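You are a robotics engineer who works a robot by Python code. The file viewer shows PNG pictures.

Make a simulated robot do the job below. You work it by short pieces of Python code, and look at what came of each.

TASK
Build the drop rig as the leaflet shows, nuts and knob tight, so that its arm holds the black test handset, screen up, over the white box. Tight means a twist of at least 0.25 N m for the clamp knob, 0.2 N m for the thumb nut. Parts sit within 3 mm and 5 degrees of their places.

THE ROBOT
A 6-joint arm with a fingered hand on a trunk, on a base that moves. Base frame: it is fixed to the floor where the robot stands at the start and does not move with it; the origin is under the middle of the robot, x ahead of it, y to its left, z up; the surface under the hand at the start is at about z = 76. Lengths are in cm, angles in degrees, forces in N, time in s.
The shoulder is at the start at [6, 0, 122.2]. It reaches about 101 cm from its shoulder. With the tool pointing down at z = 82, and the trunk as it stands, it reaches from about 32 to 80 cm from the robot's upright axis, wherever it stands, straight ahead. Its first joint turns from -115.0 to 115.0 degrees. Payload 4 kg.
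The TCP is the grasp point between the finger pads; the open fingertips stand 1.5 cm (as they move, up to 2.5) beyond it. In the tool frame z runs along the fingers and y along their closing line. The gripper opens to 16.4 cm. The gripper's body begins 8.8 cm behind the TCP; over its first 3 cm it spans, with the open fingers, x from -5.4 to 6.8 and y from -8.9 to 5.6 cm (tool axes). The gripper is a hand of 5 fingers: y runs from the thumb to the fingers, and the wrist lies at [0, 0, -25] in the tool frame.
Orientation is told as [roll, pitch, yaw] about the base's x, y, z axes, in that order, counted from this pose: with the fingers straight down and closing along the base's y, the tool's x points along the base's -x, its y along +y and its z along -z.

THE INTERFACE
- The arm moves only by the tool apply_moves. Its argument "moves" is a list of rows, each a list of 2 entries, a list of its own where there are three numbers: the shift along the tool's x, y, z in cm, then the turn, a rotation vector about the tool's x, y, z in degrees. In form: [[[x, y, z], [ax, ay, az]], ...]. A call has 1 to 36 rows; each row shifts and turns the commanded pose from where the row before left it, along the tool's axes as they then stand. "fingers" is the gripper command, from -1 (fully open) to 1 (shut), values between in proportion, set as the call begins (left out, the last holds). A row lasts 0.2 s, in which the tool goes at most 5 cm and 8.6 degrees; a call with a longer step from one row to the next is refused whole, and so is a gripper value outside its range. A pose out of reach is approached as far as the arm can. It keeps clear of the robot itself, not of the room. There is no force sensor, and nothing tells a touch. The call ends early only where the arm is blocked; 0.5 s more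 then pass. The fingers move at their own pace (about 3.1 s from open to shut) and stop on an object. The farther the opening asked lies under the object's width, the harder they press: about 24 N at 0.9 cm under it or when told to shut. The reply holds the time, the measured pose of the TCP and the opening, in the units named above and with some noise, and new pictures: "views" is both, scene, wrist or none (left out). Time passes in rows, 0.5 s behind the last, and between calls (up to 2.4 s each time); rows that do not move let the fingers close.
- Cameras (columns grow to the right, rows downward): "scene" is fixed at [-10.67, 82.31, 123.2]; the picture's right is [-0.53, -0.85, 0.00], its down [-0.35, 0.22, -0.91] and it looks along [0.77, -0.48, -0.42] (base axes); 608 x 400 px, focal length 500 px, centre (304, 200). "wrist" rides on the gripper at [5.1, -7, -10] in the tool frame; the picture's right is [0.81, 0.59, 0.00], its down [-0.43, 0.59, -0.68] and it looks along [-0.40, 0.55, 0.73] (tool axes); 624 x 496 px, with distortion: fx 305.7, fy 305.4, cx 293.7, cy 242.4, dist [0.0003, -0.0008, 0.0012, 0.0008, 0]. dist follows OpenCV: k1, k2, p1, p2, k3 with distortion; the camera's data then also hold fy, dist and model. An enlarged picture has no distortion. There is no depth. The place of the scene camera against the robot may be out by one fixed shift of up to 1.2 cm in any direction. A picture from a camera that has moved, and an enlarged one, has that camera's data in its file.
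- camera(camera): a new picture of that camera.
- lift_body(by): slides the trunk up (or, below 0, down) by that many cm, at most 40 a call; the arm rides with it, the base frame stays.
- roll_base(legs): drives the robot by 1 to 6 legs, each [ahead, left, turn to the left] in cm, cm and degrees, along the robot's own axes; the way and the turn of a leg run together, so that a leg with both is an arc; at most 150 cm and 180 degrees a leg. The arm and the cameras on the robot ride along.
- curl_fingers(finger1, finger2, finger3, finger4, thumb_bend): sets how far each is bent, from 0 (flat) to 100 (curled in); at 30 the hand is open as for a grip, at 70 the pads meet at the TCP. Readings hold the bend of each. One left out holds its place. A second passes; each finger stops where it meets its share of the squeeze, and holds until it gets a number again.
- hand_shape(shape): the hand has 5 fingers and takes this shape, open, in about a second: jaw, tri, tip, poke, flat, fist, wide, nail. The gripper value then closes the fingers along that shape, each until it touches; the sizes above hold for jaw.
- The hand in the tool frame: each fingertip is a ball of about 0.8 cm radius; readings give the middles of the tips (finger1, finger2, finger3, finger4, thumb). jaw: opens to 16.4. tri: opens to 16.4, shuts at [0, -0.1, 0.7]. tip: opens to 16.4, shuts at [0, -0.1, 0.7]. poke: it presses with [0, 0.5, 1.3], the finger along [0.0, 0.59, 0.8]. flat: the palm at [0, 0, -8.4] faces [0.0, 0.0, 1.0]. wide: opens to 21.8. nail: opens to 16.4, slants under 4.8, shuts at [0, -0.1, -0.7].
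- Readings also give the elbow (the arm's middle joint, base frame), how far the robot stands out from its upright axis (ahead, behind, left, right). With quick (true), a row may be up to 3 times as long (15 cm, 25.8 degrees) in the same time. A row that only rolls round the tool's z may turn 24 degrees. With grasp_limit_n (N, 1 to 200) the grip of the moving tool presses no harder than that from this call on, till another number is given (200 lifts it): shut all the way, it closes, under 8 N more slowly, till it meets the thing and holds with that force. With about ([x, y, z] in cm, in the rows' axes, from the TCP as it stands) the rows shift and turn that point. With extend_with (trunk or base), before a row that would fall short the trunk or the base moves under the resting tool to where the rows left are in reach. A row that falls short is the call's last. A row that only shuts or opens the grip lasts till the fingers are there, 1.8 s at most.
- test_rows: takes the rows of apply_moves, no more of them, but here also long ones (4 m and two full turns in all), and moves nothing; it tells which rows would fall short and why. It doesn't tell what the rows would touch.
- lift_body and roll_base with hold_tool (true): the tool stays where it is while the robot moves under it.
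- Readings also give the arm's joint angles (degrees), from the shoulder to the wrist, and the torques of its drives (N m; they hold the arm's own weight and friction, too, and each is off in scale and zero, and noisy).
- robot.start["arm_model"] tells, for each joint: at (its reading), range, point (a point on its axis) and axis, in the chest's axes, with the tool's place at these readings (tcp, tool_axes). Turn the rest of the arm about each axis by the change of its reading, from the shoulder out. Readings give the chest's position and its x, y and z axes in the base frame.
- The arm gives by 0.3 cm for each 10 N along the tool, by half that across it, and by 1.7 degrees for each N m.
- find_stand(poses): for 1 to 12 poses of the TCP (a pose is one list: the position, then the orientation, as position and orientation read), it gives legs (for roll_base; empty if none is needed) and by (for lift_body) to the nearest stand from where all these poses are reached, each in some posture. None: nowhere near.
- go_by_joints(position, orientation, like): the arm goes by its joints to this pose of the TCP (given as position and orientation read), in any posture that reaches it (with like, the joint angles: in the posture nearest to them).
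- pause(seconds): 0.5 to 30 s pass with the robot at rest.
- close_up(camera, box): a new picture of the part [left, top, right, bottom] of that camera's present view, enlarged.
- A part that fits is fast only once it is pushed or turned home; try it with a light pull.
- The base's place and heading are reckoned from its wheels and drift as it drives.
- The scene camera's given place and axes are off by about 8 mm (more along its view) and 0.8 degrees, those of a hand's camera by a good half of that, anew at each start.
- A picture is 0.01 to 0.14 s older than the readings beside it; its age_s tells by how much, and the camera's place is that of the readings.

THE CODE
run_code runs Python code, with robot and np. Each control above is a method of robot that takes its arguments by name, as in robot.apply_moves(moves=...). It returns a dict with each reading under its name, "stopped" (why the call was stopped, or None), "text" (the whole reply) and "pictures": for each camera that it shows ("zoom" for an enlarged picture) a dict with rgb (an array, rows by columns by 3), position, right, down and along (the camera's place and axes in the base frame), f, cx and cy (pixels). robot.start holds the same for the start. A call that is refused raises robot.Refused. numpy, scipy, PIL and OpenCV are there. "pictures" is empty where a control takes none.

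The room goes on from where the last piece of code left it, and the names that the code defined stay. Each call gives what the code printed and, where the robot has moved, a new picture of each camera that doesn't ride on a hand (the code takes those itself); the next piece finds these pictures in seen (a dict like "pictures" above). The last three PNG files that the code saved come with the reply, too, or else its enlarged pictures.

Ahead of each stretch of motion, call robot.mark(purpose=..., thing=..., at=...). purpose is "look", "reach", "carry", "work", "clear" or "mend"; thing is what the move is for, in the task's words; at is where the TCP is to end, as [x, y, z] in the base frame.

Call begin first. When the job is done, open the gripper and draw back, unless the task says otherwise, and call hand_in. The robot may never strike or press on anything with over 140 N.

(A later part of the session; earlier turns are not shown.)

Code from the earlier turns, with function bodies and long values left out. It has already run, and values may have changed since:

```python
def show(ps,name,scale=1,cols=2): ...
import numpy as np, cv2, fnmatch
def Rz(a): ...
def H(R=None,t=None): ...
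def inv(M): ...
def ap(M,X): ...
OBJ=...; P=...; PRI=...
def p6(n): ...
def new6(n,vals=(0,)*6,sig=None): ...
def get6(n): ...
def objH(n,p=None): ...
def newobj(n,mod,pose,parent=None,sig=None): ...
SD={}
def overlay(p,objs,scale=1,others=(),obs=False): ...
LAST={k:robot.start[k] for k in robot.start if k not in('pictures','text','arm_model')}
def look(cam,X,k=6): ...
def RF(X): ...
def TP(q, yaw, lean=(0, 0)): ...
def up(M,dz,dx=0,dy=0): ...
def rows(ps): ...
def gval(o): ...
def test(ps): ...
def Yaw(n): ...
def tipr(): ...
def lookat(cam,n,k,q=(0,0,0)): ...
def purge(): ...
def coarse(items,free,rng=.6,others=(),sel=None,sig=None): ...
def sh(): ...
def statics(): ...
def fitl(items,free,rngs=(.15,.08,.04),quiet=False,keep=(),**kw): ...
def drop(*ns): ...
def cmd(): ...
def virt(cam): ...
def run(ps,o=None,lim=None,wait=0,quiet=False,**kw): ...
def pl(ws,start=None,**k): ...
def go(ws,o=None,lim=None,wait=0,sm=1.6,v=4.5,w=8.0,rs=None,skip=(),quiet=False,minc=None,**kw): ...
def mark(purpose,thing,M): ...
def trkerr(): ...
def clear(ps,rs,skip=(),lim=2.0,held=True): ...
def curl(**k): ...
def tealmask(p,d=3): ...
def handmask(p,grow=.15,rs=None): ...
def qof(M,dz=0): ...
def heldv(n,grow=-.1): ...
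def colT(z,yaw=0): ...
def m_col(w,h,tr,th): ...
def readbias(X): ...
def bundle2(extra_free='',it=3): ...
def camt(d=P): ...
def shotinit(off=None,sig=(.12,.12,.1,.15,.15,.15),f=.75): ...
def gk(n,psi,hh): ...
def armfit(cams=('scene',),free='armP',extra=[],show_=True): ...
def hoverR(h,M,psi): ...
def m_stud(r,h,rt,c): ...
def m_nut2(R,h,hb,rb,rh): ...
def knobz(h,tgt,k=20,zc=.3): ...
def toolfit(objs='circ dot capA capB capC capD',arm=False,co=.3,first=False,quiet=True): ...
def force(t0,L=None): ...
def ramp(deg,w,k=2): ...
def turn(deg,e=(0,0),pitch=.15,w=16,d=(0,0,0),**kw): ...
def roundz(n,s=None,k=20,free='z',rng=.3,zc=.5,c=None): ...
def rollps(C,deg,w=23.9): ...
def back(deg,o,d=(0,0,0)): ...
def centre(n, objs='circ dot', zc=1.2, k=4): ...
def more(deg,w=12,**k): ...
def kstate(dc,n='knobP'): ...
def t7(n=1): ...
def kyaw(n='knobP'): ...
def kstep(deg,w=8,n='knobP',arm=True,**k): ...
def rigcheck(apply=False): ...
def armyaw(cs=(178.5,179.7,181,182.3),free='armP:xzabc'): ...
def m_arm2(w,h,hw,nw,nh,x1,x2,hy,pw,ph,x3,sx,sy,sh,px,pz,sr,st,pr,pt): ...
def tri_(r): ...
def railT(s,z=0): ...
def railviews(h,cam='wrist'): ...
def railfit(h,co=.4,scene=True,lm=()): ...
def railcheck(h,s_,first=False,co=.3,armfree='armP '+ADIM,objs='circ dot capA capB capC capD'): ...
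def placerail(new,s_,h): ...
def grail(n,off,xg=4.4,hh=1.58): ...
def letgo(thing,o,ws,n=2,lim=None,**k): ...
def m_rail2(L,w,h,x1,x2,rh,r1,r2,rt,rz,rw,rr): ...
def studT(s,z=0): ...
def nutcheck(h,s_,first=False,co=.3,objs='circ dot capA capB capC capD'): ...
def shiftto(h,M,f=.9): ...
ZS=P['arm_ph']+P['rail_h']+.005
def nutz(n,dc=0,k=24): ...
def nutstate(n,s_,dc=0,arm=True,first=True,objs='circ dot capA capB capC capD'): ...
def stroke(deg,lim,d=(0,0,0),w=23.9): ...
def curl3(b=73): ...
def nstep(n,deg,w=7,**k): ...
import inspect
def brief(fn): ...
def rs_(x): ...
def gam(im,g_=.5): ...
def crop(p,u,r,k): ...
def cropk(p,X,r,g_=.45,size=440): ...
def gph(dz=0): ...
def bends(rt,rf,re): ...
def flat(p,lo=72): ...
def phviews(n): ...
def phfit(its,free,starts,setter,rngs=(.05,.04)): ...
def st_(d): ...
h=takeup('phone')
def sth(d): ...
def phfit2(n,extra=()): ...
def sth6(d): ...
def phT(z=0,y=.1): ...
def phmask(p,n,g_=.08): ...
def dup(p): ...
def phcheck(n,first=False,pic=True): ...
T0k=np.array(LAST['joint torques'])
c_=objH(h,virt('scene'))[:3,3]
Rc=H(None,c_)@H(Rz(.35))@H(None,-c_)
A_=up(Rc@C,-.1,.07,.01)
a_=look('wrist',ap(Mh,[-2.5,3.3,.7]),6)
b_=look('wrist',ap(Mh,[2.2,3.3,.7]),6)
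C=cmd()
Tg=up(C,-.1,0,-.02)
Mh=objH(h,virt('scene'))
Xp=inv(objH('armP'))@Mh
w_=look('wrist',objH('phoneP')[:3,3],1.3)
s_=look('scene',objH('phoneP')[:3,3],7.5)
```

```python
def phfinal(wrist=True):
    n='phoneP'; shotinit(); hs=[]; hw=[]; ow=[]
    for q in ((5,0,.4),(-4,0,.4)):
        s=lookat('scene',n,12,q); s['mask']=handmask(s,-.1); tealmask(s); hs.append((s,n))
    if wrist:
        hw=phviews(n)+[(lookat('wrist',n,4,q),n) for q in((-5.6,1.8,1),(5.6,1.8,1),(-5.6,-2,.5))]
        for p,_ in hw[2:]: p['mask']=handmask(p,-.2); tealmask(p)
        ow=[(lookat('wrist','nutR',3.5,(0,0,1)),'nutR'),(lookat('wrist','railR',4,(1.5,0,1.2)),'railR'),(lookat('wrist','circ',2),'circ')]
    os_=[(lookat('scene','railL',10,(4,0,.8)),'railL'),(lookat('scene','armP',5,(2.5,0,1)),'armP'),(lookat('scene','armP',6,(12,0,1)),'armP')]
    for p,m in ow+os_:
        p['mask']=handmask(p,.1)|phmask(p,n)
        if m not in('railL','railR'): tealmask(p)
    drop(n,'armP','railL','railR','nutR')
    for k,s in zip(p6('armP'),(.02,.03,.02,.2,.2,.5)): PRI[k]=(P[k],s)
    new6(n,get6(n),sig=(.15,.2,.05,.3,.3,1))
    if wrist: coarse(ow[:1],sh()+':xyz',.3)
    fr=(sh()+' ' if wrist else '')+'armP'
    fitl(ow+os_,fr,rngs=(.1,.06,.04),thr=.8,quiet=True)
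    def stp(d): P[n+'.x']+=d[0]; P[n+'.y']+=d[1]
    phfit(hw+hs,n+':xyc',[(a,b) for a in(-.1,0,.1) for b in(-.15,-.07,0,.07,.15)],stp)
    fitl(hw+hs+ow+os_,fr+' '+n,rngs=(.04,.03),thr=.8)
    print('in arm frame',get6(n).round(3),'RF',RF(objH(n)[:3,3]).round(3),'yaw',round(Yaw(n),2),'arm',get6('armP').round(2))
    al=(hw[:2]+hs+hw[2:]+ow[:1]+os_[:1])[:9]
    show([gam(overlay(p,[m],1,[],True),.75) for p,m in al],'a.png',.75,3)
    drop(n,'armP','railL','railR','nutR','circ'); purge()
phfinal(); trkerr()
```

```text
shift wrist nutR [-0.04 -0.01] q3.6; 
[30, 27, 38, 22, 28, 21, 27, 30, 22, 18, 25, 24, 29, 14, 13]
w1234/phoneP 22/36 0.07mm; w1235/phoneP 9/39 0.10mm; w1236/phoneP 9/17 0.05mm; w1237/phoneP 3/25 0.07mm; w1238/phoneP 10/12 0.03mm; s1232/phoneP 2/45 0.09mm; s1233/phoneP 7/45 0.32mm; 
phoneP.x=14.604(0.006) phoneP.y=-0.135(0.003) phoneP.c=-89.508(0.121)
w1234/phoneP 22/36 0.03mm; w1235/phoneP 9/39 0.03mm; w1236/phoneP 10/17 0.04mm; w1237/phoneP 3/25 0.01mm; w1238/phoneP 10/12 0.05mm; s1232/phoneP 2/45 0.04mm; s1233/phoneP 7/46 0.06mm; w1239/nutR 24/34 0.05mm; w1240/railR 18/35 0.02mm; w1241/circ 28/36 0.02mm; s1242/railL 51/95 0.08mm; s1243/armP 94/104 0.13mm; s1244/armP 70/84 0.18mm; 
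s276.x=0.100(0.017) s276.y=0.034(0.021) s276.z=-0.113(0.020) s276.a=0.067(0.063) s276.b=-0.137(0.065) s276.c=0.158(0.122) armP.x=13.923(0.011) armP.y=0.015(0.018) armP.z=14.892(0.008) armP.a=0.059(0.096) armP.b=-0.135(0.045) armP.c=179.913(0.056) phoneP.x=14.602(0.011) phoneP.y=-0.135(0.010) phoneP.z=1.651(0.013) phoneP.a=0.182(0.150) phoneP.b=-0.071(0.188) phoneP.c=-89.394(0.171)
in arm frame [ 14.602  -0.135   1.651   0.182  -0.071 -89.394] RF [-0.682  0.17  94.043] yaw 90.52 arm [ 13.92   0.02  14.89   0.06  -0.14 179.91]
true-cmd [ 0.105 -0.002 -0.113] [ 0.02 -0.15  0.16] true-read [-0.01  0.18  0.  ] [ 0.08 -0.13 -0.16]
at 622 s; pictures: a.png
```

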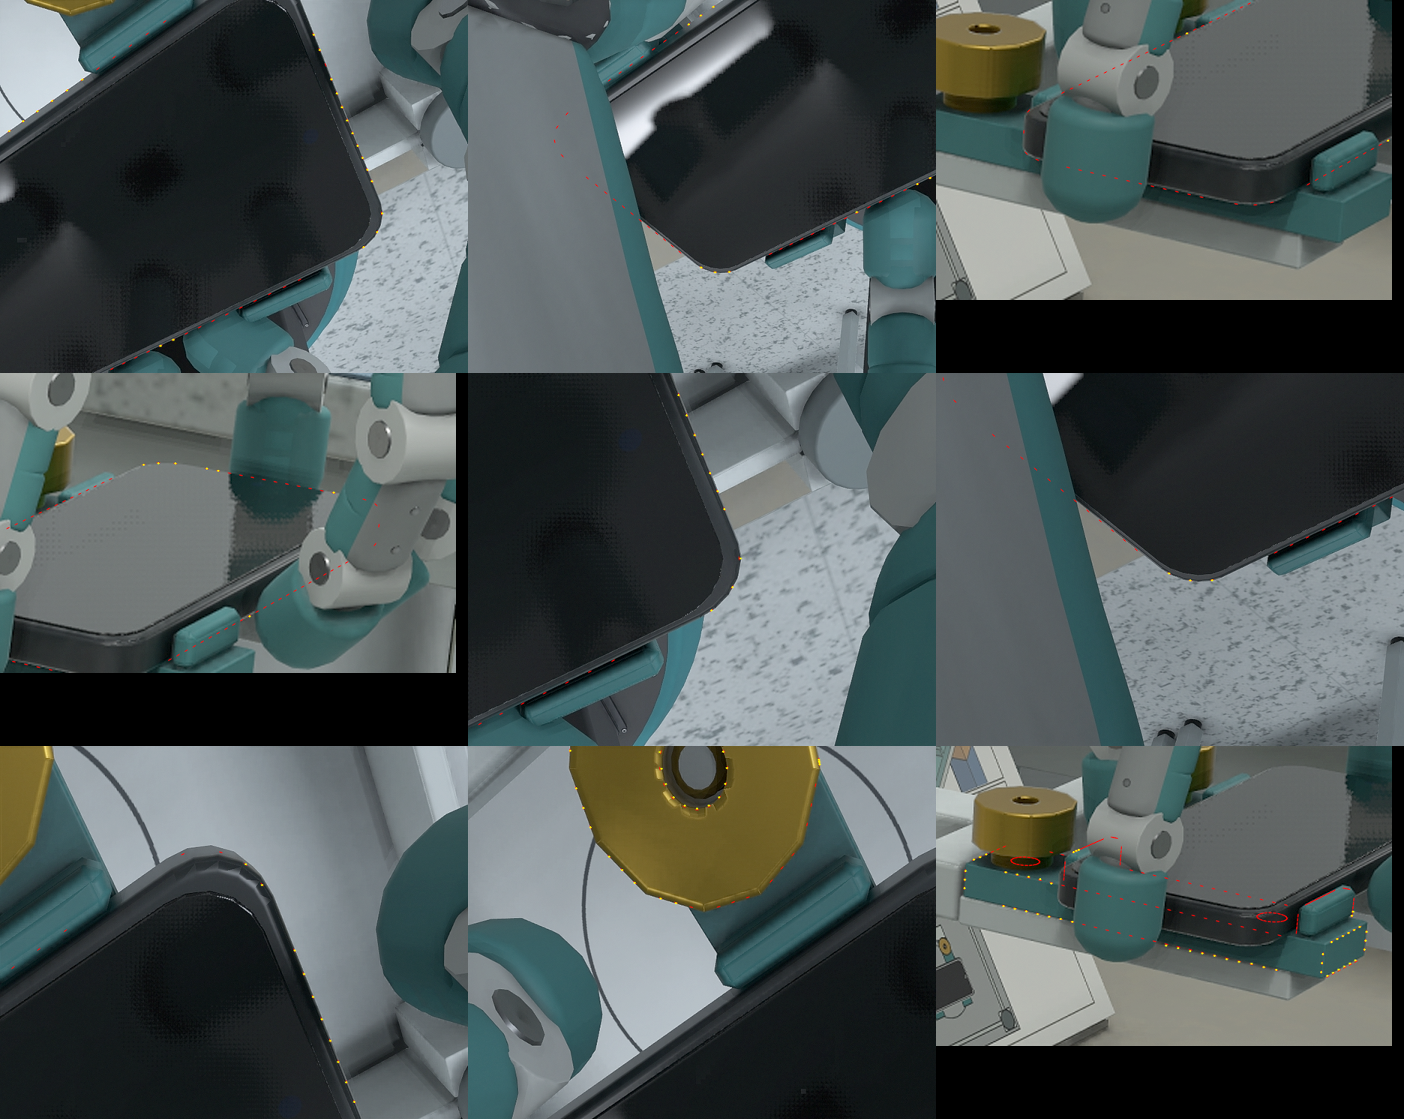

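```python
C=cmd()
ps1=pl([(up(C,.25,-.1,.25),.3),(up(C,1.8,-.12,.28),.8),(up(C,5,-.4,.2),2)],sm=1)
Te=TP([-8.5,-12,108],90)
ps2=pl([(up(C,8,-1.5,-1),2.5),(Te,3)],start=ps1[-1]) if 'start' in inspect.signature(pl).parameters else None
print(qof(Te)); clear(ps1,[7.73,1.87,2.16,8.51,6.19],(),1,False)
mark('clear','test handset',Te); run(ps1)
ps2=pl([(up(C,8,-1.5,-1),2.5),(Te,3)]); clear(ps2,tri_(9),(),3,False); test(ps2)
```

```text
([47, 1, 111, 0, 68, 134], 0.0)
rows 6 clear {'armP': (0.89, 0.0, 13), 'railL': (0.86, 2.0, 20), 'railR': (-0.15, 0.0, 13), 'phoneP': (-0.15, 0.0, 13)}
t623.3 RF[ -3.36  -0.25 100.38] yaw94.1 dev[ 0.03 -0.11 -0.14] rot[ 0.06 -0.22  0.32] open6.80 q[31, 1, 123, 1, 55, 145] tq[0.69, -11.33, -7.61, -0.12, -0.04, -0.07] 
rows 8 clear {}
every row is in reach
fingertips at the last pose, as now bent (base frame): [[57.7, -2.6, 107.3], [51.9, 2.1, 107.3], [50.8, 4.2, 107.2], [52.6, 12.1, 107.3], [58.7, 5.6, 107.3]]
at 623 s; pictures: scene
```

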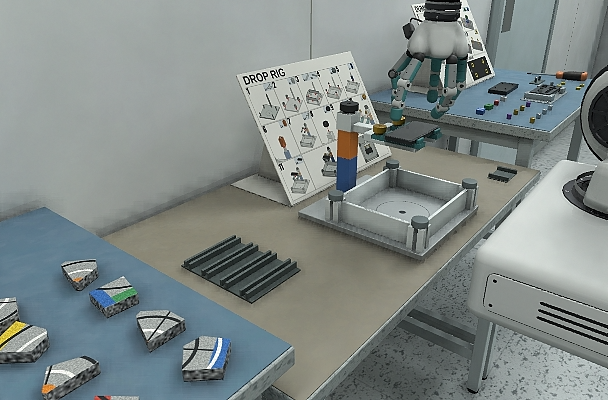

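```python
phfinal(); trkerr()
w_=look('wrist',objH('phoneP')[:3,3]+[1,0,0],1.5); show([gam(w_['rgb'],.8)],'b.png',1.4,1)
```

```text
shift wrist nutR [-0.01 -0.01] q4.9; 
[67, 85, 91, 73, 56, 38, 44, 56, 27, 30, 30, 41, 53, 23, 26]
w1247/phoneP 28/48 0.02mm; w1248/phoneP 26/46 0.02mm; w1249/phoneP 15/22 0.03mm; w1250/phoneP 23/28 0.02mm; w1251/phoneP 14/20 0.02mm; s1245/phoneP 2/43 0.13mm; s1246/phoneP 21/45 0.13mm; 
phoneP.x=14.510(0.004) phoneP.y=-0.115(0.003) phoneP.c=-89.506(0.084)
w1247/phoneP 28/48 0.02mm; w1248/phoneP 27/46 0.02mm; w1249/phoneP 15/22 0.04mm; w1250/phoneP 23/28 0.08mm; w1251/phoneP 14/20 0.04mm; s1245/phoneP 2/43 0.11mm; s1246/phoneP 19/47 0.05mm; w1252/nutR 9/12 0.13mm; w1253/railR 18/19 0.21mm; w1254/circ 26/26 0.09mm; s1255/railL 69/94 0.10mm; s1256/armP 102/105 0.14mm; s1257/armP 82/85 0.17mm; 
s277.x=-0.012(0.021) s277.y=0.048(0.027) s277.z=-0.201(0.024) s277.a=0.093(0.066) s277.b=-0.251(0.067) s277.c=0.127(0.130) armP.x=13.930(0.012) armP.y=0.012(0.018) armP.z=14.901(0.008) armP.a=0.109(0.086) armP.b=-0.128(0.043) armP.c=179.928(0.055) phoneP.x=14.519(0.011) phoneP.y=-0.108(0.011) phoneP.z=1.659(0.013) phoneP.a=0.166(0.146) phoneP.b=-0.039(0.178) phoneP.c=-89.465(0.158)
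in arm frame [ 14.519  -0.108   1.659   0.166  -0.039 -89.465] RF [-0.592  0.136 94.062] yaw 90.46 arm [ 13.93   0.01  14.9    0.11  -0.13 179.93]
true-cmd [ 0.004  0.049 -0.201] [ 0.   -0.27  0.13] true-read [-0.02  0.16 -0.06] [-0.05 -0.05 -0.19]
at 623 s; pictures: a.png, b.png
```

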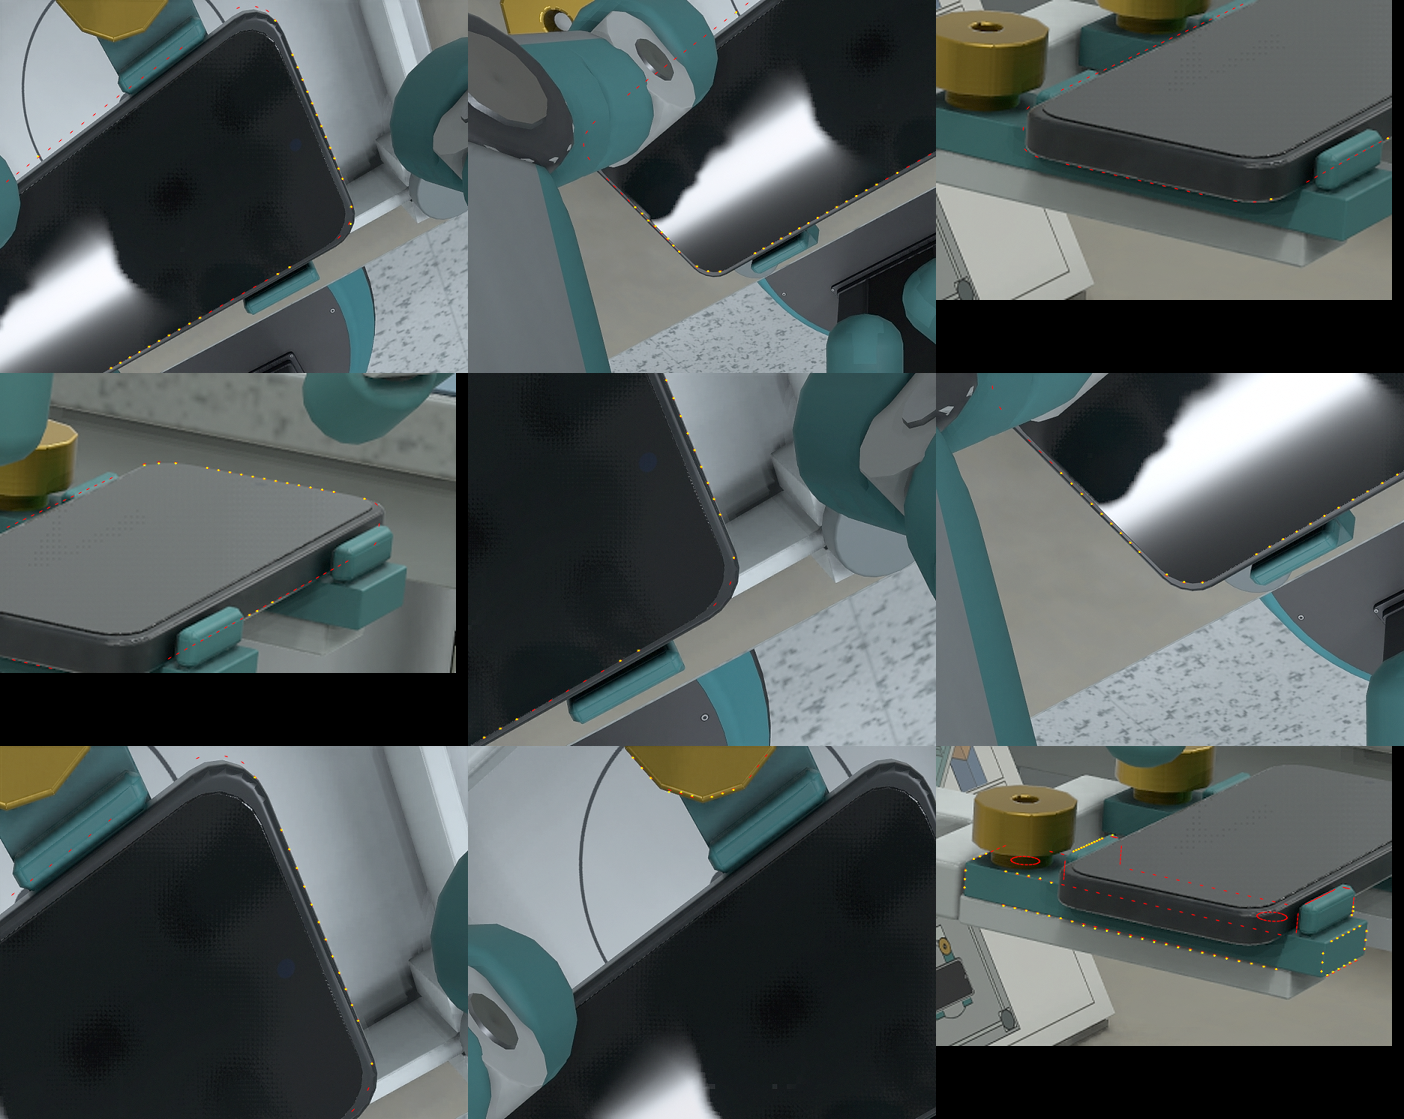

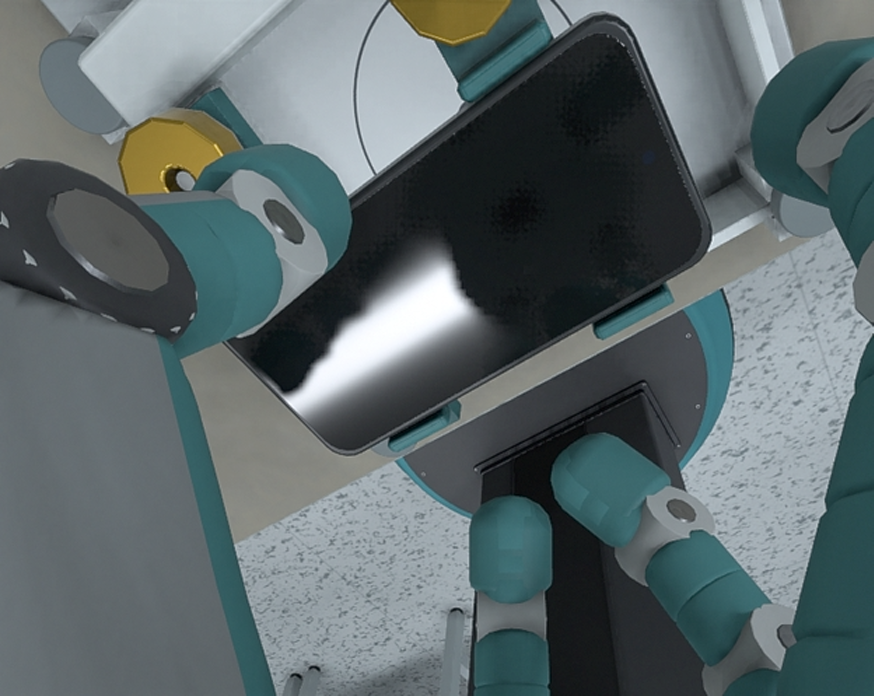

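```python
mark('clear','test handset',Te)
R_=rows(ps2); print(len(R_))
print(gval(16.4))
run(ps2,o=16.4,wait=3)
print(LAST['shape'],LAST['opening'])
P['phoneP.x']=14.62; P['phoneP.z']=ZS
a_=robot.close_up(camera='scene',box=[290,90,490,265])['pictures']['zoom']['rgb']
b_=robot.close_up(camera='scene',box=[330,95,450,165])['pictures']['zoom']['rgb']
show([a_],'a.png',1.8,1); show([b_],'b.png',1.8,1)
```

```text
8
-1.0
t625.6 RF[ -8.5 -12.  108. ] yaw90.0 dev[-0.1  -0.38 -0.06] rot[ 0.   -0.2   0.23] open16.41 q[48, 2, 110, 0, 68, 133] tq[0.28, -13.57, -7.72, -0.2, -0.26, 0.0] 
tri 16.41
at 626 s; pictures: scene, a.png, b.png
```

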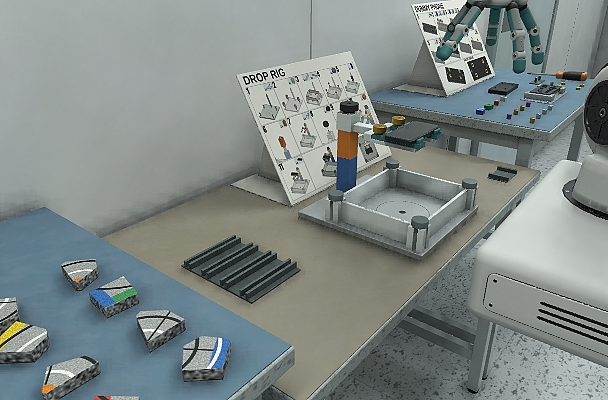

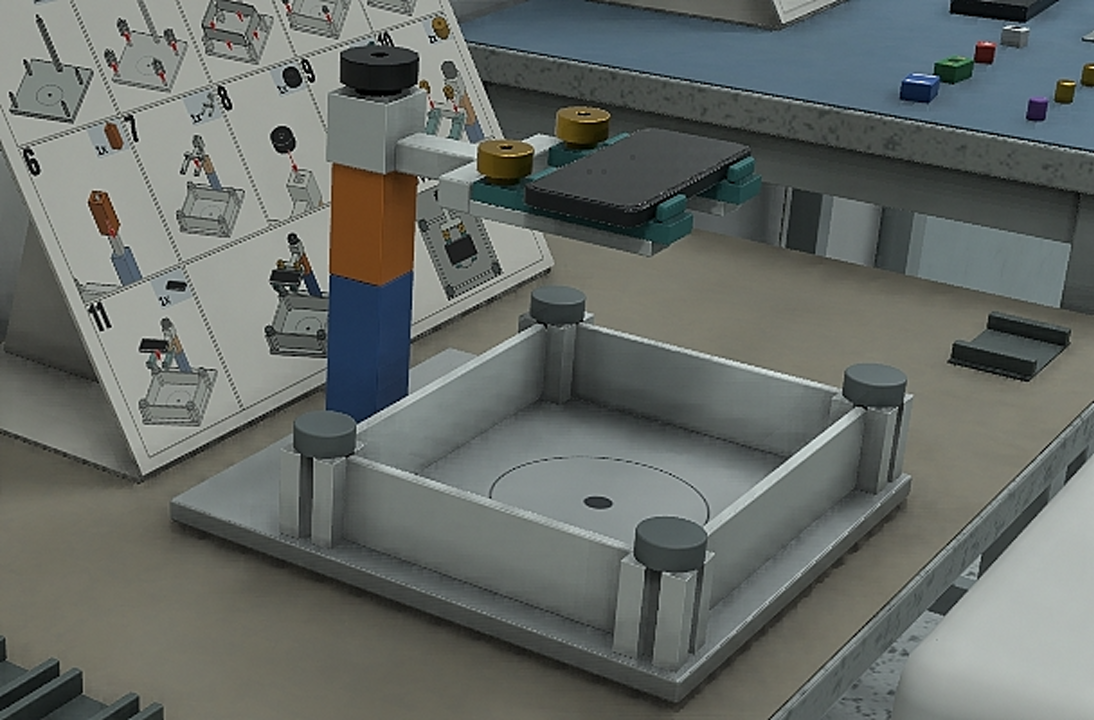

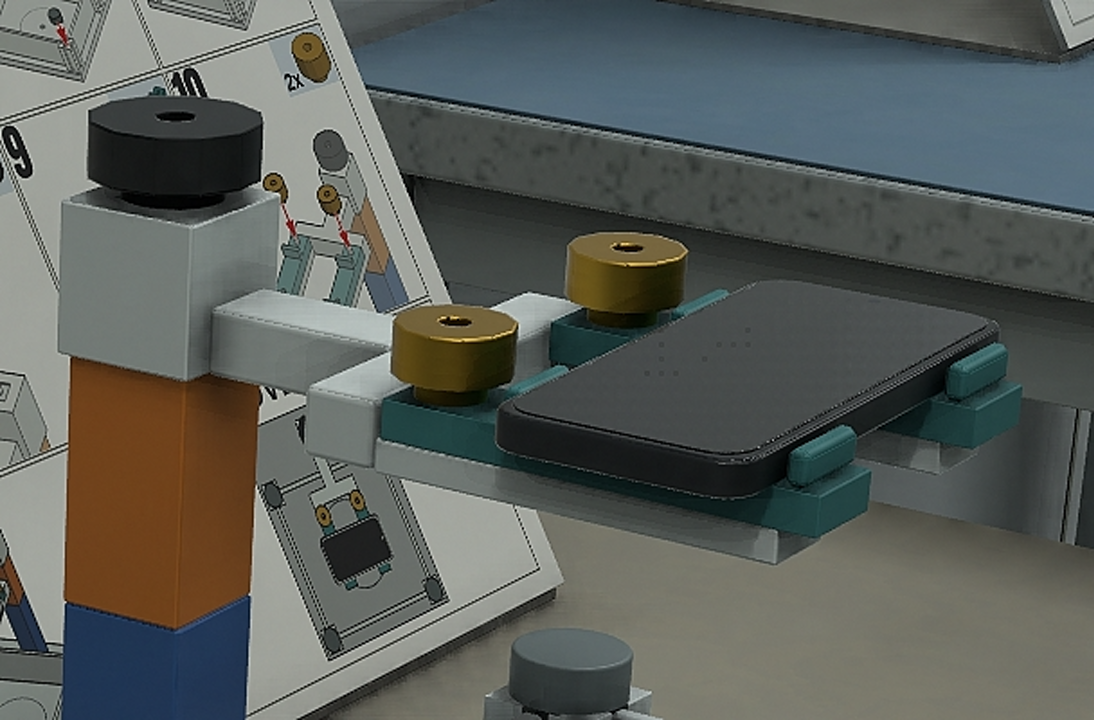

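```python
rigcheck()
for n in ['capA','capB','capC','capD','postA','postB','postC','postD','wallR','wallL','wallF','wallK','blueP','orangeP','knobP','nutL','nutR']: print(n,OBJ[n]['parent'],get6(n).round(2))
ims=[]
for n,k,free in [('capA',18,'z'),('capB',18,'z'),('capC',18,'z'),('capD',18,'z'),('knobP',20,'zc'),('nutL',24,'zc'),('nutR',24,'zc')]:
    v=get6(n).copy(); drop(n)
    for c in free: PRI[n+'.'+c]=(P[n+'.'+c],.2 if c=='z' else 10)
    s=lookat('scene',n,k,(0,0,.6)); s['mask']=np.zeros(s['rgb'].shape[:2],bool)
    fitl([(s,n)],n+':'+free,rngs=(.08,.05,.03),thr=.6,quiet=True); print(n,'change',(get6(n)-v).round(3)[[2,5]],[round(SD[n+'.'+c],3) for c in free]); ims.append(overlay(s,[n],1,[],True)); drop(n)
for n in ['wallR','wallL','wallF','wallK']:
    v=get6(n).copy(); drop(n)
    for c,sg in zip('zab',(.3,2,2)): PRI[n+'.'+c]=(P[n+'.'+c],sg)
    s=lookat('scene',n,5,(0,0,2)); s['mask']=np.zeros(s['rgb'].shape[:2],bool)
    fitl([(s,n)],n+':zb',rngs=(.15,.08,.05),thr=.6,quiet=True); print(n,get6(n).round(2),'change',(get6(n)-v).round(2)); ims.append(overlay(s,[n],1,statics(),True)); drop(n)
it=armyaw((179.3,180,180.7)); drop('armP')
show(ims,'a.png',.6,4)
```

```text
rig moved [ 0.005 -0.02   0.   ] 0.001 [np.float64(0.005), np.float64(0.005), np.float64(0.019)]
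capA rig [ 8.93 10.92  4.44  0.    0.    0.  ]
capB rig [-8.93 10.92  4.44  0.    0.    0.  ]
capC rig [ -8.93 -10.92   4.44   0.     0.     0.  ]
capD rig [  8.93 -10.92   4.44   0.     0.     0.  ]
postA rig [ 8.95 10.9   0.   -0.04 -0.28  2.78]
postB rig [-8.96 10.96  0.01 -0.22 -0.2   2.35]
postC rig [ -8.94 -10.89   0.    -0.21  -0.21  -2.21]
postD rig [  8.92 -10.93   0.    -0.02  -0.09   1.65]
wallR rig [  0.01 -10.9    0.     0.     0.   179.8 ]
wallL rig [   0.02   10.94    0.      0.      0.   -179.98]
wallF rig [-8.91  0.03  0.    0.    0.   89.99]
wallK rig [ 8.94 -0.01  0.    0.    0.   89.63]
blueP rig [13.87  0.    0.    0.    0.    0.92]
orangeP rig [13.9   0.    8.9   0.    0.    0.46]
knobP rig [   13.89     0.      18.43     0.       0.   -1438.68]
nutL armP [    9.52    -3.59     1.63     0.       0.   -1659.78]
nutR armP [    9.53     3.54     1.64     0.       0.   -1606.17]
capA change [0.017 0.   ] [np.float64(0.004)]
capB change [0.003 0.   ] [np.float64(0.004)]
capC change [0.016 0.   ] [np.float64(0.004)]
capD change [0.021 0.   ] [np.float64(0.004)]
knobP change [-0.     4.036] [np.float64(0.003), np.float64(1.222)]
nutL change [0.02  0.531] [np.float64(0.004), np.float64(2.284)]
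nutR change [ 0.033 -0.827] [np.float64(0.003), np.float64(2.765)]
wallR [  0.01 -10.9   -0.01   0.     0.07 179.8 ] change [ 0.    0.   -0.01  0.    0.07  0.  ]
wallL [   0.02   10.94    0.01    0.     -0.1  -179.98] change [ 0.    0.    0.01  0.   -0.1   0.  ]
wallF [-8.91  0.03  0.06  0.   -1.07 89.99] change [ 0.    0.    0.06  0.   -1.07  0.  ]
wallK [ 8.94 -0.01  0.03  0.    1.22 89.63] change [0.   0.   0.03 0.   1.22 0.  ]
s1275/armP 105/105 0.19mm; s1276/armP 98/99 0.23mm; 
armP.x=13.934(0.011) armP.z=14.898(0.007) armP.a=0.101(0.112) armP.b=-0.064(0.072) armP.c=179.341(0.123)
at 626 s; pictures: a.png
```

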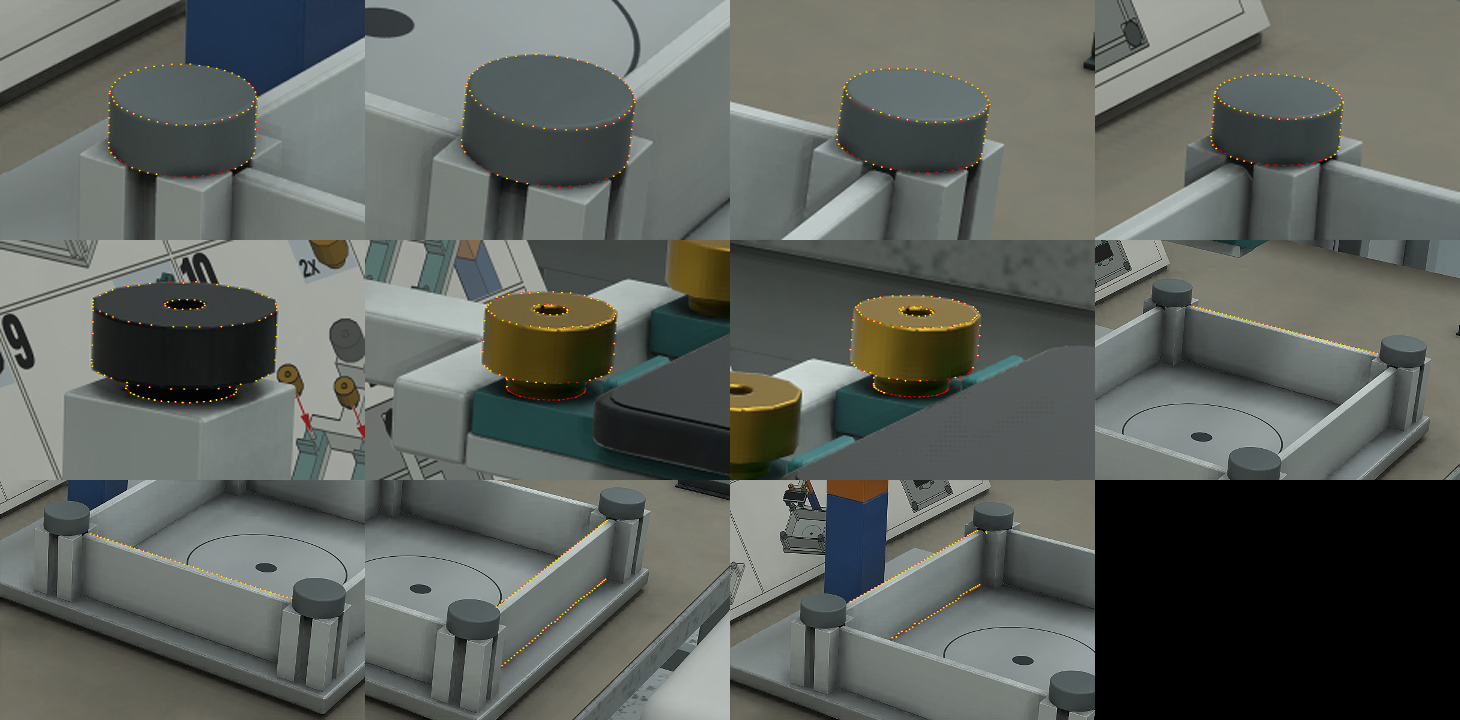

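```python
for n in ('wallF','wallK'):
    M=inv(objH('rig'))@objH(n); print(n,'ends z',[ap(M,[x,0,0])[2].round(3) for x in(-10,10)],'top shift',(ap(M,[0,0,4.4])-ap(M,[0,0,0])).round(2))
for k,v in zip(p6('armP'),(13.93,.012,14.897,.07,-.12,179.92)): P[k]=v
res=[]
def armviews():
    os_=[(lookat('scene','railL',10,(4,0,.8)),'railL'),(lookat('scene','railR',14,(7,0,.8)),'railR'),(lookat('scene','armP',5,(2.5,0,1)),'armP'),(lookat('scene','armP',6,(12,0,1)),'armP'),(lookat('scene','armP',12,(16,0,.5)),'armP')]
    for p,m in os_:
        p['mask']=phmask(p,'phoneP',.15)
        if m=='armP': tealmask(p)
    return os_
os_=armviews(); drop('armP','railL','railR')
for k,s in zip(p6('armP'),(.02,.03,.02,.2,.2,1.5)): PRI[k]=(P[k],s)
fitl(os_,'armP',rngs=(.2,.12,.07,.04),thr=.8)
print('phone RF',RF(objH('phoneP')[:3,3]))
show([overlay(p,[m],1,[],True) for p,m in os_],'a.png',.8,3); drop('armP','railL','railR')
```

```text
wallF ends z [np.float64(0.058), np.float64(0.058)] top shift [-0.08 -0.    4.4 ]
wallK ends z [np.float64(0.028), np.float64(0.025)] top shift [0.09 0.   4.4 ]
s1277/railL 56/96 0.11mm; s1278/railR 21/49 0.20mm; s1279/armP 101/104 0.14mm; s1280/armP 82/85 0.18mm; s1281/armP 19/20 0.06mm; 
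armP.x=13.931(0.013) armP.y=0.007(0.021) armP.z=14.897(0.009) armP.a=0.074(0.063) armP.b=-0.114(0.035) armP.c=179.898(0.060)
phone RF [-0.692  0.139 94.043]
at 626 s; pictures: a.png
```

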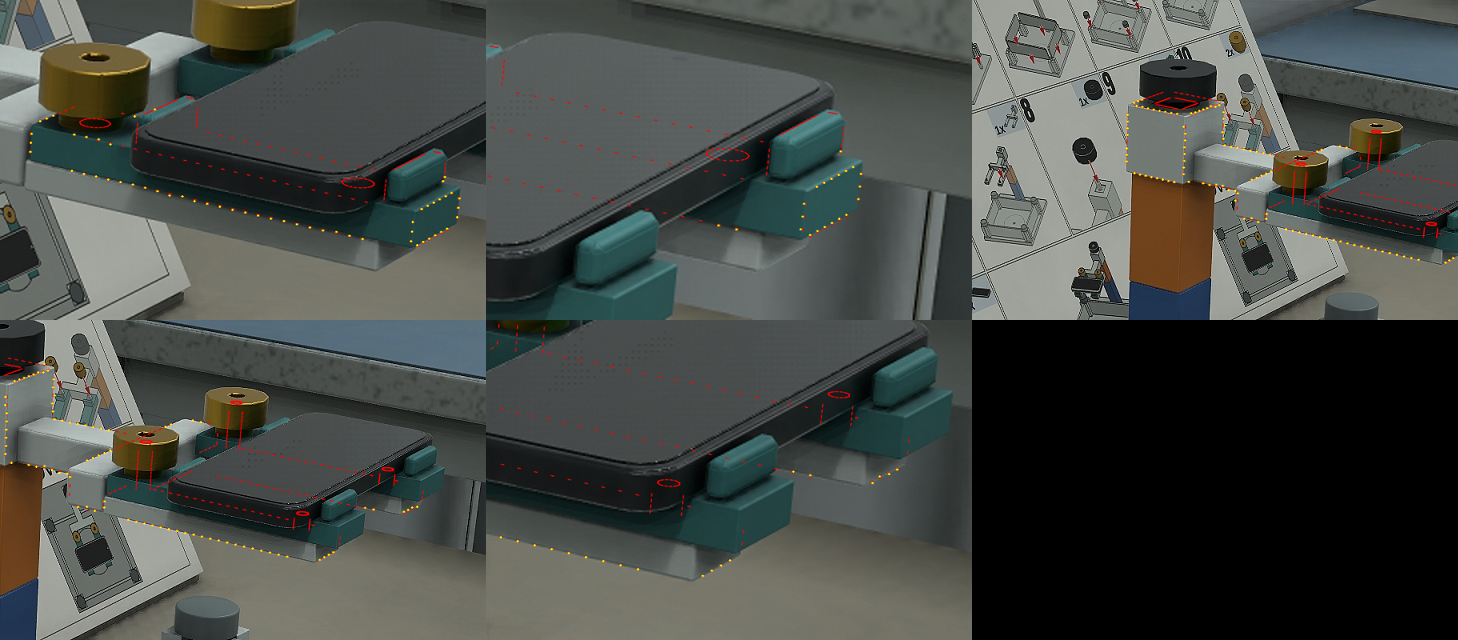

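Request:
hand_in()

```text
Handed in.
```

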